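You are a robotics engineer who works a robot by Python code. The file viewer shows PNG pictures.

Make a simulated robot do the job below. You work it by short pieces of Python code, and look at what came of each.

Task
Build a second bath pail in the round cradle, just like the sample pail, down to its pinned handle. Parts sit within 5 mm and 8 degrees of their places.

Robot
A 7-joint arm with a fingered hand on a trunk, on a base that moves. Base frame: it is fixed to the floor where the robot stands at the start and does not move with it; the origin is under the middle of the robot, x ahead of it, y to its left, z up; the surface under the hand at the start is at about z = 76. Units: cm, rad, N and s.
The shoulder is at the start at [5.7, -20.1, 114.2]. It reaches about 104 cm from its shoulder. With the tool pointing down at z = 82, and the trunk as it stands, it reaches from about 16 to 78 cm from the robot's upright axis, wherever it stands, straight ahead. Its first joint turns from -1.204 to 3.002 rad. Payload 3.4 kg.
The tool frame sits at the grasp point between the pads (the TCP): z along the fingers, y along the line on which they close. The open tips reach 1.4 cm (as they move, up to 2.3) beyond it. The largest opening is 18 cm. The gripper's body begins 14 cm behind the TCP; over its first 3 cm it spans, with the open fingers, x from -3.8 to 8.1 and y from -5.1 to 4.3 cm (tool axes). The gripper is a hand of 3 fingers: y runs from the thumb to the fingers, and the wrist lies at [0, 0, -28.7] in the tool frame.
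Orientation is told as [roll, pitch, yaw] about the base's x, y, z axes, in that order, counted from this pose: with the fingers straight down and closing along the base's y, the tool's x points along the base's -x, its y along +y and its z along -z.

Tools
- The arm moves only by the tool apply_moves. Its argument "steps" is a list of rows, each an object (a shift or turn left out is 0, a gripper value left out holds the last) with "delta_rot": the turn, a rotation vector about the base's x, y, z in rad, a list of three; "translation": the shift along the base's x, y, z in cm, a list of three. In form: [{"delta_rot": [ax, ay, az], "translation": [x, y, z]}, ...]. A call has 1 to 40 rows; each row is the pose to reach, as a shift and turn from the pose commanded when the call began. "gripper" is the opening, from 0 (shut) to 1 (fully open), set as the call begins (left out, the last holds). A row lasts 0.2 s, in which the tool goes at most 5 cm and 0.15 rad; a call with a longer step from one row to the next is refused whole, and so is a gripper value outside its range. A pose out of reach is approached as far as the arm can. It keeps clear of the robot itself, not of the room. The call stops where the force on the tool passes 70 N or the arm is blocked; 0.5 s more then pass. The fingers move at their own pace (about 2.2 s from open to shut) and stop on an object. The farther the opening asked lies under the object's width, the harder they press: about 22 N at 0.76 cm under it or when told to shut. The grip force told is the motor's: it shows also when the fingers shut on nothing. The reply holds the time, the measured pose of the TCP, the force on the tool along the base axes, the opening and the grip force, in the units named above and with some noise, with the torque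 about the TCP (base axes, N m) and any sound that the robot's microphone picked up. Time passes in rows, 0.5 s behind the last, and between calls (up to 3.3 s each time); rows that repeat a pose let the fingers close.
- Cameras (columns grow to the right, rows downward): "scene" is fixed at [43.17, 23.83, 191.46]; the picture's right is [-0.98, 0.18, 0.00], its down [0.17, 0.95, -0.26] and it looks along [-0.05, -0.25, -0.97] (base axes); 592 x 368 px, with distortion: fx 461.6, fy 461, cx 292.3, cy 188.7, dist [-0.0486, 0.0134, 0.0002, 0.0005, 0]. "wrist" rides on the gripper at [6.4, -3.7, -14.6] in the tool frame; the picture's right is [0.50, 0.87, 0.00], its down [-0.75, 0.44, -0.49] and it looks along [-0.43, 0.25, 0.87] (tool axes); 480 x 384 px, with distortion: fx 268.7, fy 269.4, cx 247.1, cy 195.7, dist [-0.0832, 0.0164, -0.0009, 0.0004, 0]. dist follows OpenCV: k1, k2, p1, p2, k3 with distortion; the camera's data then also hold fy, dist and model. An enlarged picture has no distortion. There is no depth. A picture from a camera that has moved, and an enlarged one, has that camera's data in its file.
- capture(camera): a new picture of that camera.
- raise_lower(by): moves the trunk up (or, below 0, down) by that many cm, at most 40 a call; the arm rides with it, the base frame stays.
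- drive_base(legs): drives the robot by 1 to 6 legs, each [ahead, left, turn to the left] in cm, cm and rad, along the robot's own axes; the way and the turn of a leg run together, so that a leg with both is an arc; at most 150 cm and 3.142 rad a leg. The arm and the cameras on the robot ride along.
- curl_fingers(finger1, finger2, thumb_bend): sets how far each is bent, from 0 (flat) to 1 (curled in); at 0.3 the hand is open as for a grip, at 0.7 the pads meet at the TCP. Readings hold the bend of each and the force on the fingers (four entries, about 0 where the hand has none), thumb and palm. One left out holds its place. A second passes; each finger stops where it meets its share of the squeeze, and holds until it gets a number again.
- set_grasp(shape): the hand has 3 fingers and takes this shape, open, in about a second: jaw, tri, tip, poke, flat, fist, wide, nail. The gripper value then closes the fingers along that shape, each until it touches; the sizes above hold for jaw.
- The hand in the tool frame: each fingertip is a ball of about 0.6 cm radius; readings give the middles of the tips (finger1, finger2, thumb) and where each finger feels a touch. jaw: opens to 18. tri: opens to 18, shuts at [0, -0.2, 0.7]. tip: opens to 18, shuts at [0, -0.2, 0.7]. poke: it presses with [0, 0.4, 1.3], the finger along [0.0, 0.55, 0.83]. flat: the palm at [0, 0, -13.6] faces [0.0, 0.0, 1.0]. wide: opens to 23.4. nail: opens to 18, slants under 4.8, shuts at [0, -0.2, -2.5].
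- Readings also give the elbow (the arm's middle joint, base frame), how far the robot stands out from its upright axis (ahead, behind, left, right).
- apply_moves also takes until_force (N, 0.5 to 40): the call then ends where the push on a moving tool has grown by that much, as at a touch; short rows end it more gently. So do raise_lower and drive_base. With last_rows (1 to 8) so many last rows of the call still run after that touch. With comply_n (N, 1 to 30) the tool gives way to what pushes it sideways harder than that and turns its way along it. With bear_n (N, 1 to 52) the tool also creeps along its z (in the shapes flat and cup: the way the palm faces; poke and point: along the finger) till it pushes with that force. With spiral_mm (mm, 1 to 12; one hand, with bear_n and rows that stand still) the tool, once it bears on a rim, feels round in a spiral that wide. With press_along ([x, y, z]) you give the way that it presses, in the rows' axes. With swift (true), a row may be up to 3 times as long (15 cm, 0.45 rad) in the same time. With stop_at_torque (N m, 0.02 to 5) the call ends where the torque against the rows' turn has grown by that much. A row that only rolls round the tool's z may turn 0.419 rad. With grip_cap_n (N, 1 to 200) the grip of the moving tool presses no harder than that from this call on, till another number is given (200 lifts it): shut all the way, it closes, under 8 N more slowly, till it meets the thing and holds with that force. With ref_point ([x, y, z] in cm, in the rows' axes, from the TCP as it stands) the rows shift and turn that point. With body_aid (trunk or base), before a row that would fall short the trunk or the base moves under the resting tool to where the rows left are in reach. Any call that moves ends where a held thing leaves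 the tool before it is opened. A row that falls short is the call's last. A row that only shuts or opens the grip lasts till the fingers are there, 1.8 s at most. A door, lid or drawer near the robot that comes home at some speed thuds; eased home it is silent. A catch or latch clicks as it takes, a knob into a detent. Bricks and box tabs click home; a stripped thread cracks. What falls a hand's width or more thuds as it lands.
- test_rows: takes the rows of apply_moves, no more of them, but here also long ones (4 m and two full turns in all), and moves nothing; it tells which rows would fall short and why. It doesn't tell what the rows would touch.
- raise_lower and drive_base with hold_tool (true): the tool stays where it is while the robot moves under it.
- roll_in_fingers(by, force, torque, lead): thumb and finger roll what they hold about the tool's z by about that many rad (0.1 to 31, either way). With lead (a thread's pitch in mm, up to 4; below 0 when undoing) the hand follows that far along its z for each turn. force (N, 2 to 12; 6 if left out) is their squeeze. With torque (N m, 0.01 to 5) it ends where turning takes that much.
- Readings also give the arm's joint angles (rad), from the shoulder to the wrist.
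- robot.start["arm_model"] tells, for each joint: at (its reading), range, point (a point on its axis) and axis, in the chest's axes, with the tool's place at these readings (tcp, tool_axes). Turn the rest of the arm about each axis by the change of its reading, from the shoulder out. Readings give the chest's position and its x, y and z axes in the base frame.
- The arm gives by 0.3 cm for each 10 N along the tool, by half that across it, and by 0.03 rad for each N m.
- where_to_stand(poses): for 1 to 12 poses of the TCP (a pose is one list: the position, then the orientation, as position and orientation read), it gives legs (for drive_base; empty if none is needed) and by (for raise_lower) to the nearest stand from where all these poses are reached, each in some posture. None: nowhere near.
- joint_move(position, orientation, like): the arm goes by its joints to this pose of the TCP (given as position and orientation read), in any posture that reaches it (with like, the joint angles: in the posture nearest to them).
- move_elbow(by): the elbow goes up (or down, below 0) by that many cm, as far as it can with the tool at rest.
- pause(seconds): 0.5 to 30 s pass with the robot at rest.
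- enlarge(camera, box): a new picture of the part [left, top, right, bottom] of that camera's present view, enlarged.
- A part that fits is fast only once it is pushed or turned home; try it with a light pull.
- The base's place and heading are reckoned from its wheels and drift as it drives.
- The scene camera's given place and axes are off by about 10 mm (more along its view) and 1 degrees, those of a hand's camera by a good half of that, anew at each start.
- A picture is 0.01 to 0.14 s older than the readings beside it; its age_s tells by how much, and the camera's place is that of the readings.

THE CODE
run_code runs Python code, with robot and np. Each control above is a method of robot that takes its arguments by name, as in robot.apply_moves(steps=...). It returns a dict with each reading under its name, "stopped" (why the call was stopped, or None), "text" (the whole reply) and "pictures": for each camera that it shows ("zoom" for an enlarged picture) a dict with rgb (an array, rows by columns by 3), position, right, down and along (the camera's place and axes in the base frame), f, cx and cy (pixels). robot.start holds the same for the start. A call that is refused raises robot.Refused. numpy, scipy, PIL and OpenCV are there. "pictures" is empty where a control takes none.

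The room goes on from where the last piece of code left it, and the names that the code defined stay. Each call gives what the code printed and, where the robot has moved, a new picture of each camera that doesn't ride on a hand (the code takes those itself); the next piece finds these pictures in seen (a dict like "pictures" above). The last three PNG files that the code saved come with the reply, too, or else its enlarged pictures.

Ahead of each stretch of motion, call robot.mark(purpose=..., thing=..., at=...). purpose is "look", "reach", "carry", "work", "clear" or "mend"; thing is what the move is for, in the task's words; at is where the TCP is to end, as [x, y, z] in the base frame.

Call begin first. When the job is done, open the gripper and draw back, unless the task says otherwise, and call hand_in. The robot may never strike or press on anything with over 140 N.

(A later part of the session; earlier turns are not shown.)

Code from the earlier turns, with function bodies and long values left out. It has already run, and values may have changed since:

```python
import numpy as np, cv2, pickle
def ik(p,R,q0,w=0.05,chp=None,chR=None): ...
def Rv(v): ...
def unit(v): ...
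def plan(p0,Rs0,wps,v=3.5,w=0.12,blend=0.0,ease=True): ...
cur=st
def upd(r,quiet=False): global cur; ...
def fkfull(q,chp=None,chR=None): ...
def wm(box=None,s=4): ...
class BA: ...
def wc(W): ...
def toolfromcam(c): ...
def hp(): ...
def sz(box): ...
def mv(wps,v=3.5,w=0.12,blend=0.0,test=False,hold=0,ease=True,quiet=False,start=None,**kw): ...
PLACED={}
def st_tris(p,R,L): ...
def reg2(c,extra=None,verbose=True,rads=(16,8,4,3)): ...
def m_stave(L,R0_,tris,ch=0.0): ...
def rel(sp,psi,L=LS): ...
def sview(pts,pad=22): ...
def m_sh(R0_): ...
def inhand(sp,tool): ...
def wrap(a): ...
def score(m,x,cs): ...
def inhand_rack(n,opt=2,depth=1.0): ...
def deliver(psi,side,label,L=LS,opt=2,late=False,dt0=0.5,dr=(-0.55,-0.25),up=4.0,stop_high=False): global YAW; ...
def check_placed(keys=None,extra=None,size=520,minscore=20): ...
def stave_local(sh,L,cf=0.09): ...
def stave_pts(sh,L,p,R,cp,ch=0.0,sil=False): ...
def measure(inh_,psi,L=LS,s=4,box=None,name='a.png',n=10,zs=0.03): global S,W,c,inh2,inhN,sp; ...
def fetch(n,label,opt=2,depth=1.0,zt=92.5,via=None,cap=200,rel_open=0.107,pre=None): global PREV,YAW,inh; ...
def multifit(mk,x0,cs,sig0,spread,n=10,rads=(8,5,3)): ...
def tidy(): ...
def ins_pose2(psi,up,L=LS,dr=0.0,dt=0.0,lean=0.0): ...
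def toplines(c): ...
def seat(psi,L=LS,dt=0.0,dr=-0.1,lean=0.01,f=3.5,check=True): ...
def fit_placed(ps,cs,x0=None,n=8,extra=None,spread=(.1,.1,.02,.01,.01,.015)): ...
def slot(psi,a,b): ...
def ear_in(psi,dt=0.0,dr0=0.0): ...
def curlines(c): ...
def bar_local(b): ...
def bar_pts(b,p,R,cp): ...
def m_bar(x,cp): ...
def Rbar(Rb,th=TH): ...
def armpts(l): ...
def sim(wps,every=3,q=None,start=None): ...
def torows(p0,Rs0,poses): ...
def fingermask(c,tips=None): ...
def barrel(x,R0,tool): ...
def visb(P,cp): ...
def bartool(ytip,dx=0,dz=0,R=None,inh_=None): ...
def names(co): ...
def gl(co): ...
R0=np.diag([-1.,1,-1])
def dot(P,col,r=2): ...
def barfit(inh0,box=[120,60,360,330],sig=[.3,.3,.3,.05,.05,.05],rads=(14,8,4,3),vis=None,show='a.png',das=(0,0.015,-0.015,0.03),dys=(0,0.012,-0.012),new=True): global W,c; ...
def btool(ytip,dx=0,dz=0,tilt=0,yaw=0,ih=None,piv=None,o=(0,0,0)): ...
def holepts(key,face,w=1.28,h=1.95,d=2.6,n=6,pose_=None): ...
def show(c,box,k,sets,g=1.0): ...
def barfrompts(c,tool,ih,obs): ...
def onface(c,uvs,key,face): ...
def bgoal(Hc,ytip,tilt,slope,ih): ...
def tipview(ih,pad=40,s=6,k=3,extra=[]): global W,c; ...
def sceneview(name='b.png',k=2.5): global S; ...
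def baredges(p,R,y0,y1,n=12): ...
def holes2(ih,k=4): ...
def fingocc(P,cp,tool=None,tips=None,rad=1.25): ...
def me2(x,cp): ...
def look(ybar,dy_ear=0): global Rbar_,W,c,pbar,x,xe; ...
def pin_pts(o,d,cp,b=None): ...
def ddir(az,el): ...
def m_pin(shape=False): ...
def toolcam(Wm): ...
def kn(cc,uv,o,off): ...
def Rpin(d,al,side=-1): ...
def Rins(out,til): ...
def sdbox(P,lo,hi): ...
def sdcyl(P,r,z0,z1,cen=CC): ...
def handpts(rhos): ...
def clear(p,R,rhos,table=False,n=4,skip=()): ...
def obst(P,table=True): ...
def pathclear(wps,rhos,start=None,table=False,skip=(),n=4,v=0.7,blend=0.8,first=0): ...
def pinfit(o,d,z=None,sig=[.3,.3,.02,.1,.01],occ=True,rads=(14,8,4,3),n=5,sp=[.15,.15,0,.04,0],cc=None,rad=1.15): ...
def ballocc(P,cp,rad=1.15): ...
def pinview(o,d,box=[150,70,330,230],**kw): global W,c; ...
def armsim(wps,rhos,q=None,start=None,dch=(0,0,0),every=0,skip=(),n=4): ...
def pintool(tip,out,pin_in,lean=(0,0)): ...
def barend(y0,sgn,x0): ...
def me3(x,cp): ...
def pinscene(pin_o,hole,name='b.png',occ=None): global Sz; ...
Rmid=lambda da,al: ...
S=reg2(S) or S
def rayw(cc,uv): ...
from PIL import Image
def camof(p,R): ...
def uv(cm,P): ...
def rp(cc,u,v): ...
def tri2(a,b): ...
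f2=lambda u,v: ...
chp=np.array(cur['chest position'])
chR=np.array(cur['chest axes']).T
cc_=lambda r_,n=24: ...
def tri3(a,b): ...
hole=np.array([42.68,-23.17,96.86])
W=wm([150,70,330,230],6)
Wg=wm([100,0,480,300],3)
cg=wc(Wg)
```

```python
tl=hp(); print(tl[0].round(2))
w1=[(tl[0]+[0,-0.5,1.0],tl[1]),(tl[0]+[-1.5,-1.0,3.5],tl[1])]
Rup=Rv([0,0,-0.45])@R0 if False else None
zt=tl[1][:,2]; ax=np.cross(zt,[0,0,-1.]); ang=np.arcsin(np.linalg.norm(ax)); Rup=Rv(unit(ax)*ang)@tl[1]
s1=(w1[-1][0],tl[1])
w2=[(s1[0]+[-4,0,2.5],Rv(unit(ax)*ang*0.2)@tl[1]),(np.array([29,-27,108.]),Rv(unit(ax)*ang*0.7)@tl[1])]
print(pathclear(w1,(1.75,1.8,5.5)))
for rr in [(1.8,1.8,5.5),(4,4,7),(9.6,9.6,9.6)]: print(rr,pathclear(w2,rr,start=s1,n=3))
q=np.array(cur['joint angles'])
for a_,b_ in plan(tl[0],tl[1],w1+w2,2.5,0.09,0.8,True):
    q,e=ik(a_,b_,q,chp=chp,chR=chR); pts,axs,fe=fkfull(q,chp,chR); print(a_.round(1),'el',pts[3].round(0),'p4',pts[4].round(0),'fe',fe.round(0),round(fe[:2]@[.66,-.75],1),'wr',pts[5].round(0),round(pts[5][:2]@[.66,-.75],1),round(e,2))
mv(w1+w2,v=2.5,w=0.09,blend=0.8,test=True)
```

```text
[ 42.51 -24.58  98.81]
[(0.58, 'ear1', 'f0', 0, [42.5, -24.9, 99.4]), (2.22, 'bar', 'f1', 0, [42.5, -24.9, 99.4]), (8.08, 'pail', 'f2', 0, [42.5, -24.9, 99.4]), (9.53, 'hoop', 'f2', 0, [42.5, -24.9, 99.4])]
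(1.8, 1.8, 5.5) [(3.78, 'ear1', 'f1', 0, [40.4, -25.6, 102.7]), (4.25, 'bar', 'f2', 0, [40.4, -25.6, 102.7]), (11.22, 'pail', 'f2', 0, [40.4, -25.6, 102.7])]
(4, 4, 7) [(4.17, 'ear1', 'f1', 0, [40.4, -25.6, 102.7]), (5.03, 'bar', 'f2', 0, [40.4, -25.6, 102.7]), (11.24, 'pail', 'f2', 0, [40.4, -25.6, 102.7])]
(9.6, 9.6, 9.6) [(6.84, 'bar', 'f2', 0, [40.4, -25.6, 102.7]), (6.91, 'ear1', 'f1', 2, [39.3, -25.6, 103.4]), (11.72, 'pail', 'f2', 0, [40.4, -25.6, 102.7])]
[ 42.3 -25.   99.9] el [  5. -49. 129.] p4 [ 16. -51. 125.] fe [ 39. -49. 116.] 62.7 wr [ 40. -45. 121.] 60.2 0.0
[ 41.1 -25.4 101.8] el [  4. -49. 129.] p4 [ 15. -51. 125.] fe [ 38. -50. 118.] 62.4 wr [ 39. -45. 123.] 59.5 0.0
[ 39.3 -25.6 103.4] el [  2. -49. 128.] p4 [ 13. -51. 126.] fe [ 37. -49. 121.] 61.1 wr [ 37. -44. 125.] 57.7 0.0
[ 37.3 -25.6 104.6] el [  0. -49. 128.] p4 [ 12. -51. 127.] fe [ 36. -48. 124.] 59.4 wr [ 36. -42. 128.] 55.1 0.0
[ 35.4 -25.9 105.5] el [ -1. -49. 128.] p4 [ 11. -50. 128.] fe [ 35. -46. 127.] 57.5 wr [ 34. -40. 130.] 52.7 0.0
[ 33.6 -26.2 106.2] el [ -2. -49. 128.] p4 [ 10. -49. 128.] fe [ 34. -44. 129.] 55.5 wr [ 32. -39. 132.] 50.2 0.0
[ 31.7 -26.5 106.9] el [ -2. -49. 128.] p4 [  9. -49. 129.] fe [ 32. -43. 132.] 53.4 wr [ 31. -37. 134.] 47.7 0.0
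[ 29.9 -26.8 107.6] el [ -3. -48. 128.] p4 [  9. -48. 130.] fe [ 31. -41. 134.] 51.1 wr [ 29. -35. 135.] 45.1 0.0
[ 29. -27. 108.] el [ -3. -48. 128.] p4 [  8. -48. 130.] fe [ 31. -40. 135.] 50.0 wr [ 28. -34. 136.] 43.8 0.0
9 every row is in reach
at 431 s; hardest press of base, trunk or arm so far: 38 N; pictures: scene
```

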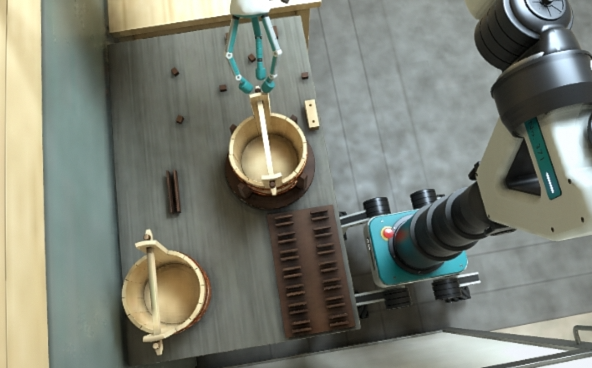

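```python
robot.mark(purpose='clear',thing='finished pail',at=[28,-26,106])
w1=[(tl[0]+[0,-0.5,1.0],tl[1]),(tl[0]+[-1.8,-0.8,3.3],tl[1])]
s1=(w1[-1][0],tl[1])
w2=[(s1[0]+[-6,0.2,1.5],Rv(unit(ax)*ang*0.18)@tl[1]),(np.array([28,-26,106.]),Rv(unit(ax)*ang*0.55)@tl[1])]
ok=all(pathclear(w2,rr,start=s1,n=1)[0][0]>2.5 for rr in [(1.8,1.8,5.5),(4,4,7),(9.6,9.6,9.6),(13,13,13)])
print(ok)
if ok:
    r=mv(w1,v=1.3,w=0.09,blend=0.5)
    if not r['stopped']:
        r=mv(w2,v=2.0,w=0.08,blend=1.0,gripper=1.0)
print([l for l in r['text'].split('\n') if 'lean' in l or 'stop' in l or 'sound' in l])
sceneview('b.png')
```

```text
True
t=432.5 p [40.8, -25.45, 102.2] o [0.768, 0.068, -0.176] F [-1.3, 0.9, 0.4] M [0.0, 0.03, -0.01] w 5.08 ff [0.1, 0.2, 0.0, 0.0, 0.1, 0.0]  
    hardest press of base, trunk or arm so far 38 N
    stops so far 1
t=434.5 p [27.97, -26.19, 106.06] o [0.349, 0.035, -0.196] F [-0.1, -0.1, 0.6] M [0.01, 0.01, -0.02] w 23.4 ff [0.0, 0.0, 0.1, 0.1, 0.0, 0.0]  
    hardest press of base, trunk or arm so far 38 N
    stops so far 1
['stops so far: 1']
reg n 159 med 0.41 shift [-0.022  0.019 -0.002] [-0. -0.  0.]
at 435 s; hardest press of base, trunk or arm so far: 38 N; pictures: scene, b.png, z.png
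```

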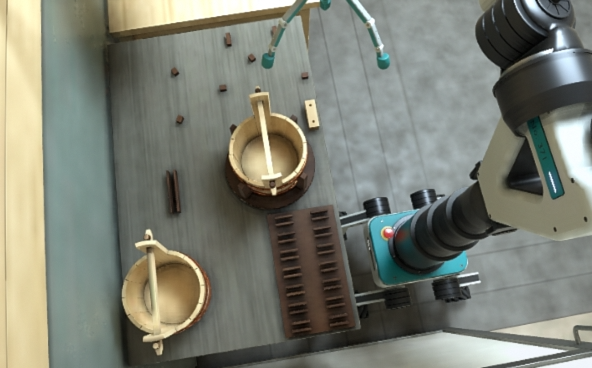

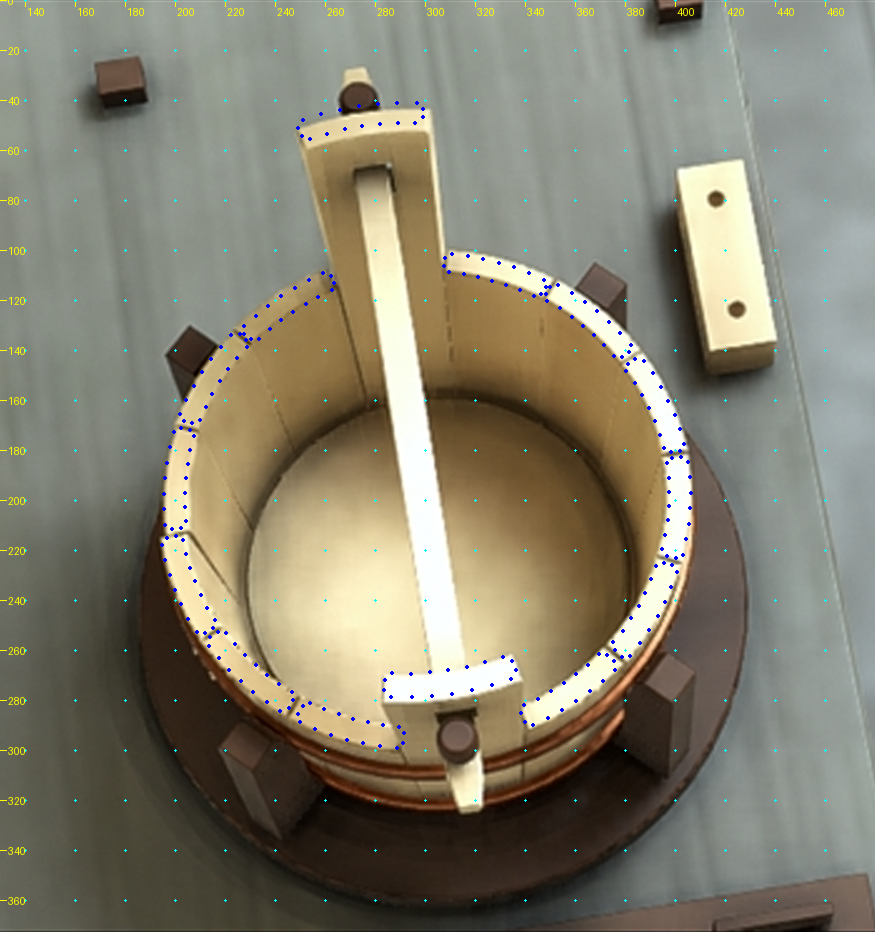

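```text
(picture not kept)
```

```python
Wg=wm([120,80,480,384],4); Image.fromarray(Wg['rgb']).save('a.png'); print(Wg['rgb'].shape)
S0_=robot.start['pictures']['scene']['rgb']; S1_=robot.capture(camera='scene')['pictures']['scene']['rgb']
Image.fromarray(np.hstack([S0_[:,100:380],S1_[:,100:380]])).resize((1680,1104),Image.LANCZOS).save('b.png')
z1=sz([112,222,222,362]); Image.fromarray(z1['rgb']).save('c.png')
```

```text
(1376, 1600, 3)
at 435 s; hardest press of base, trunk or arm so far: 38 N; pictures: a.png, b.png, c.png
```

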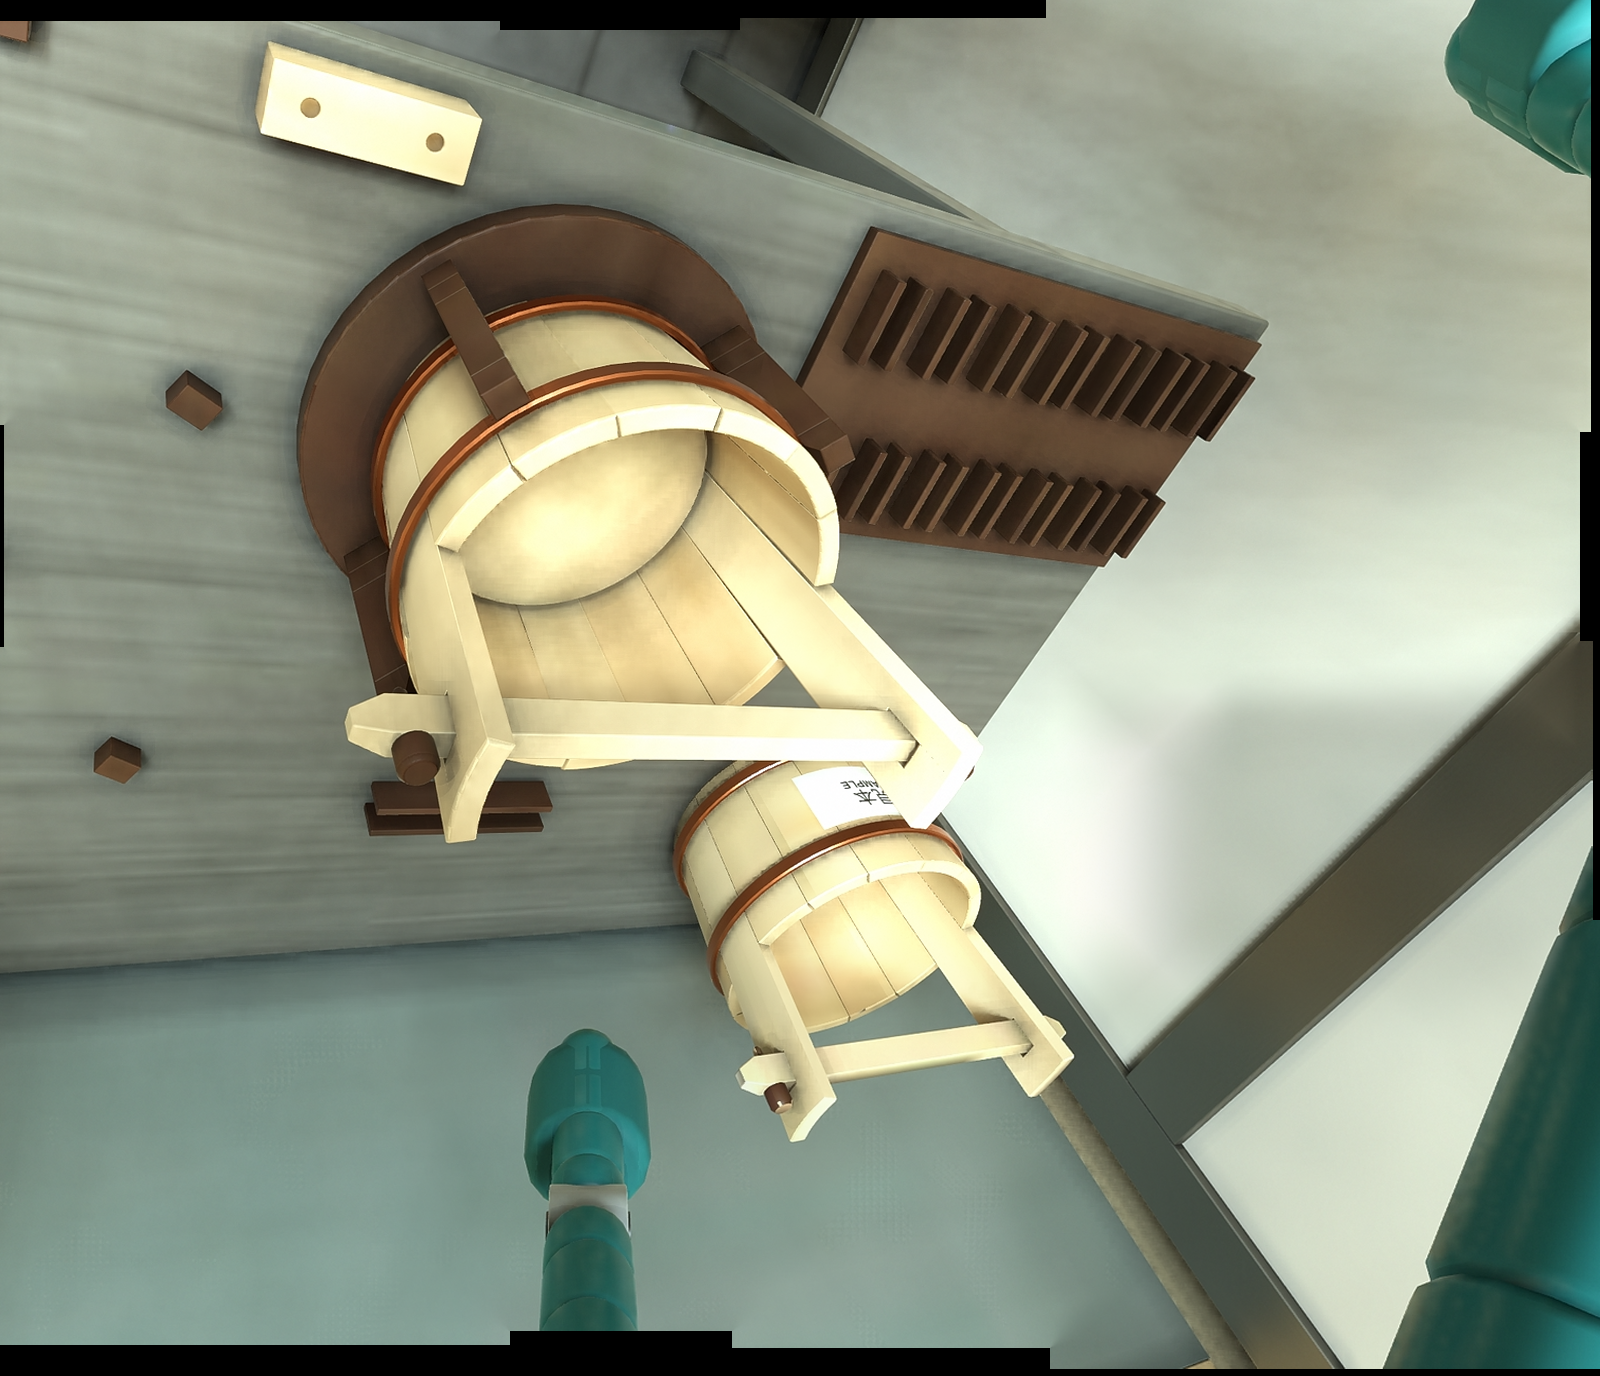

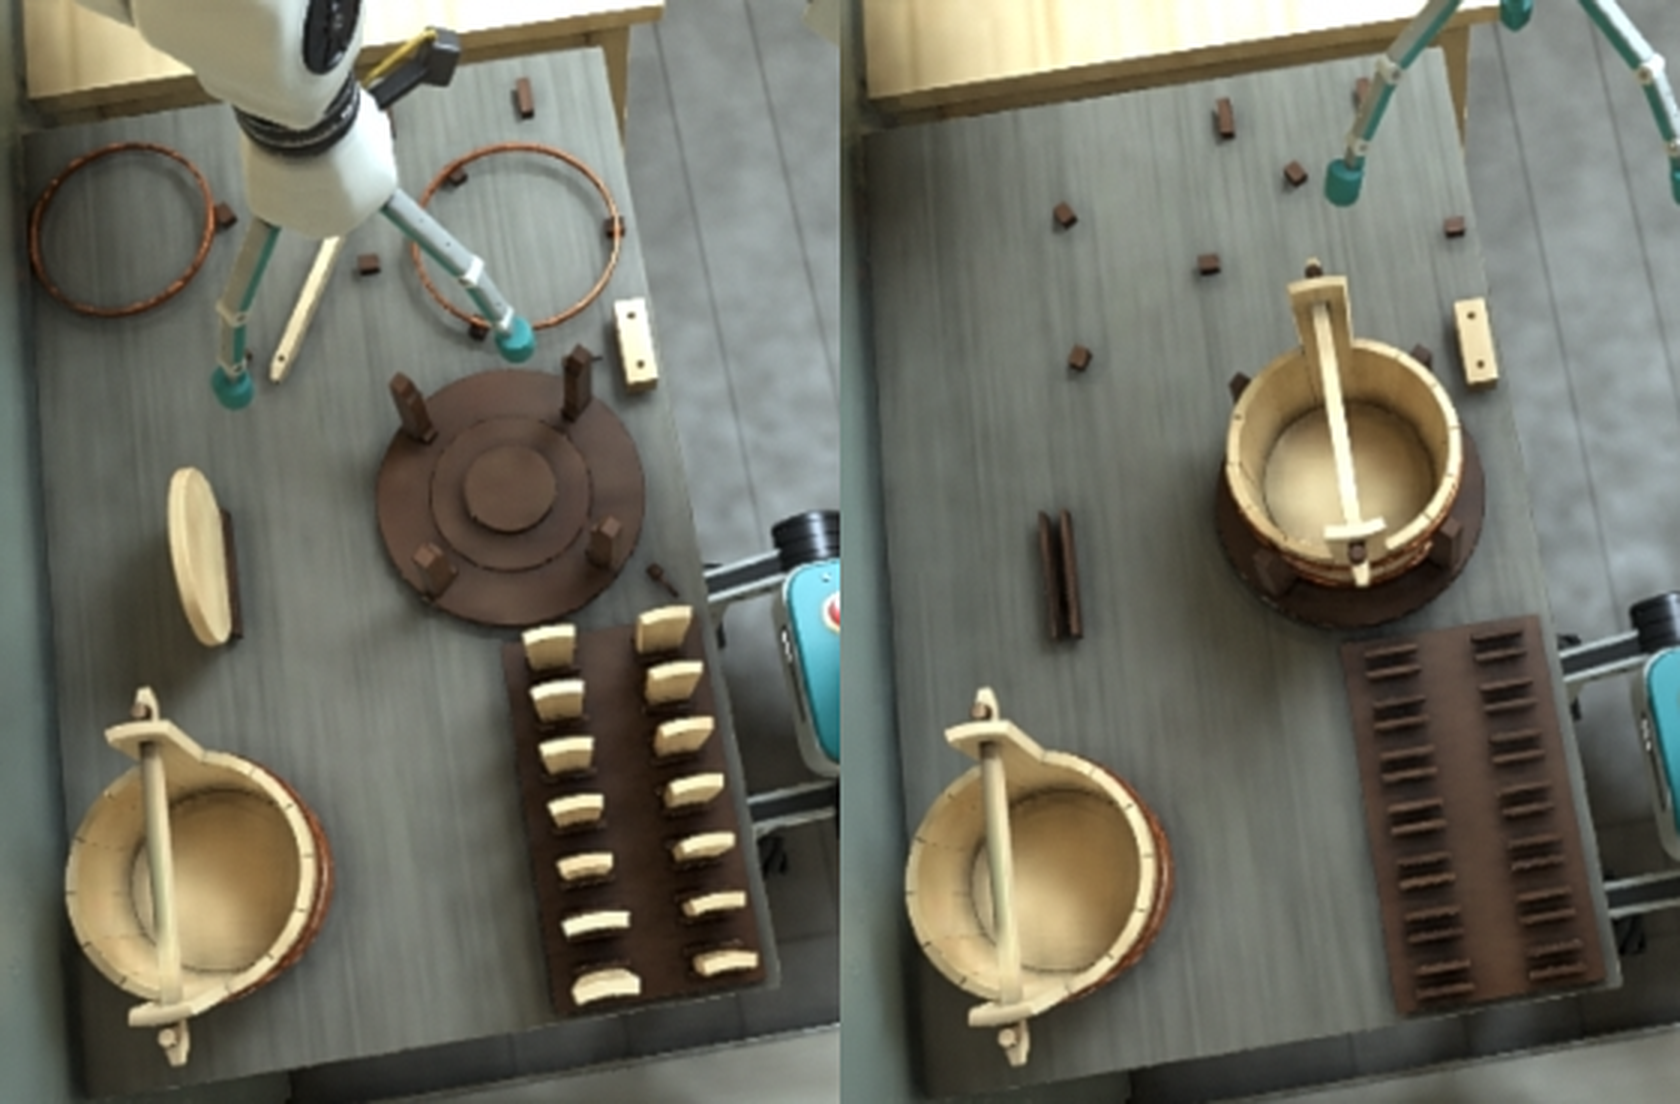

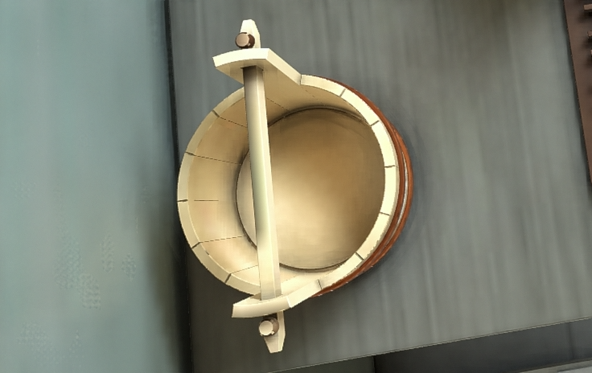

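Request:
hand_in()

```text
Handed in.
```

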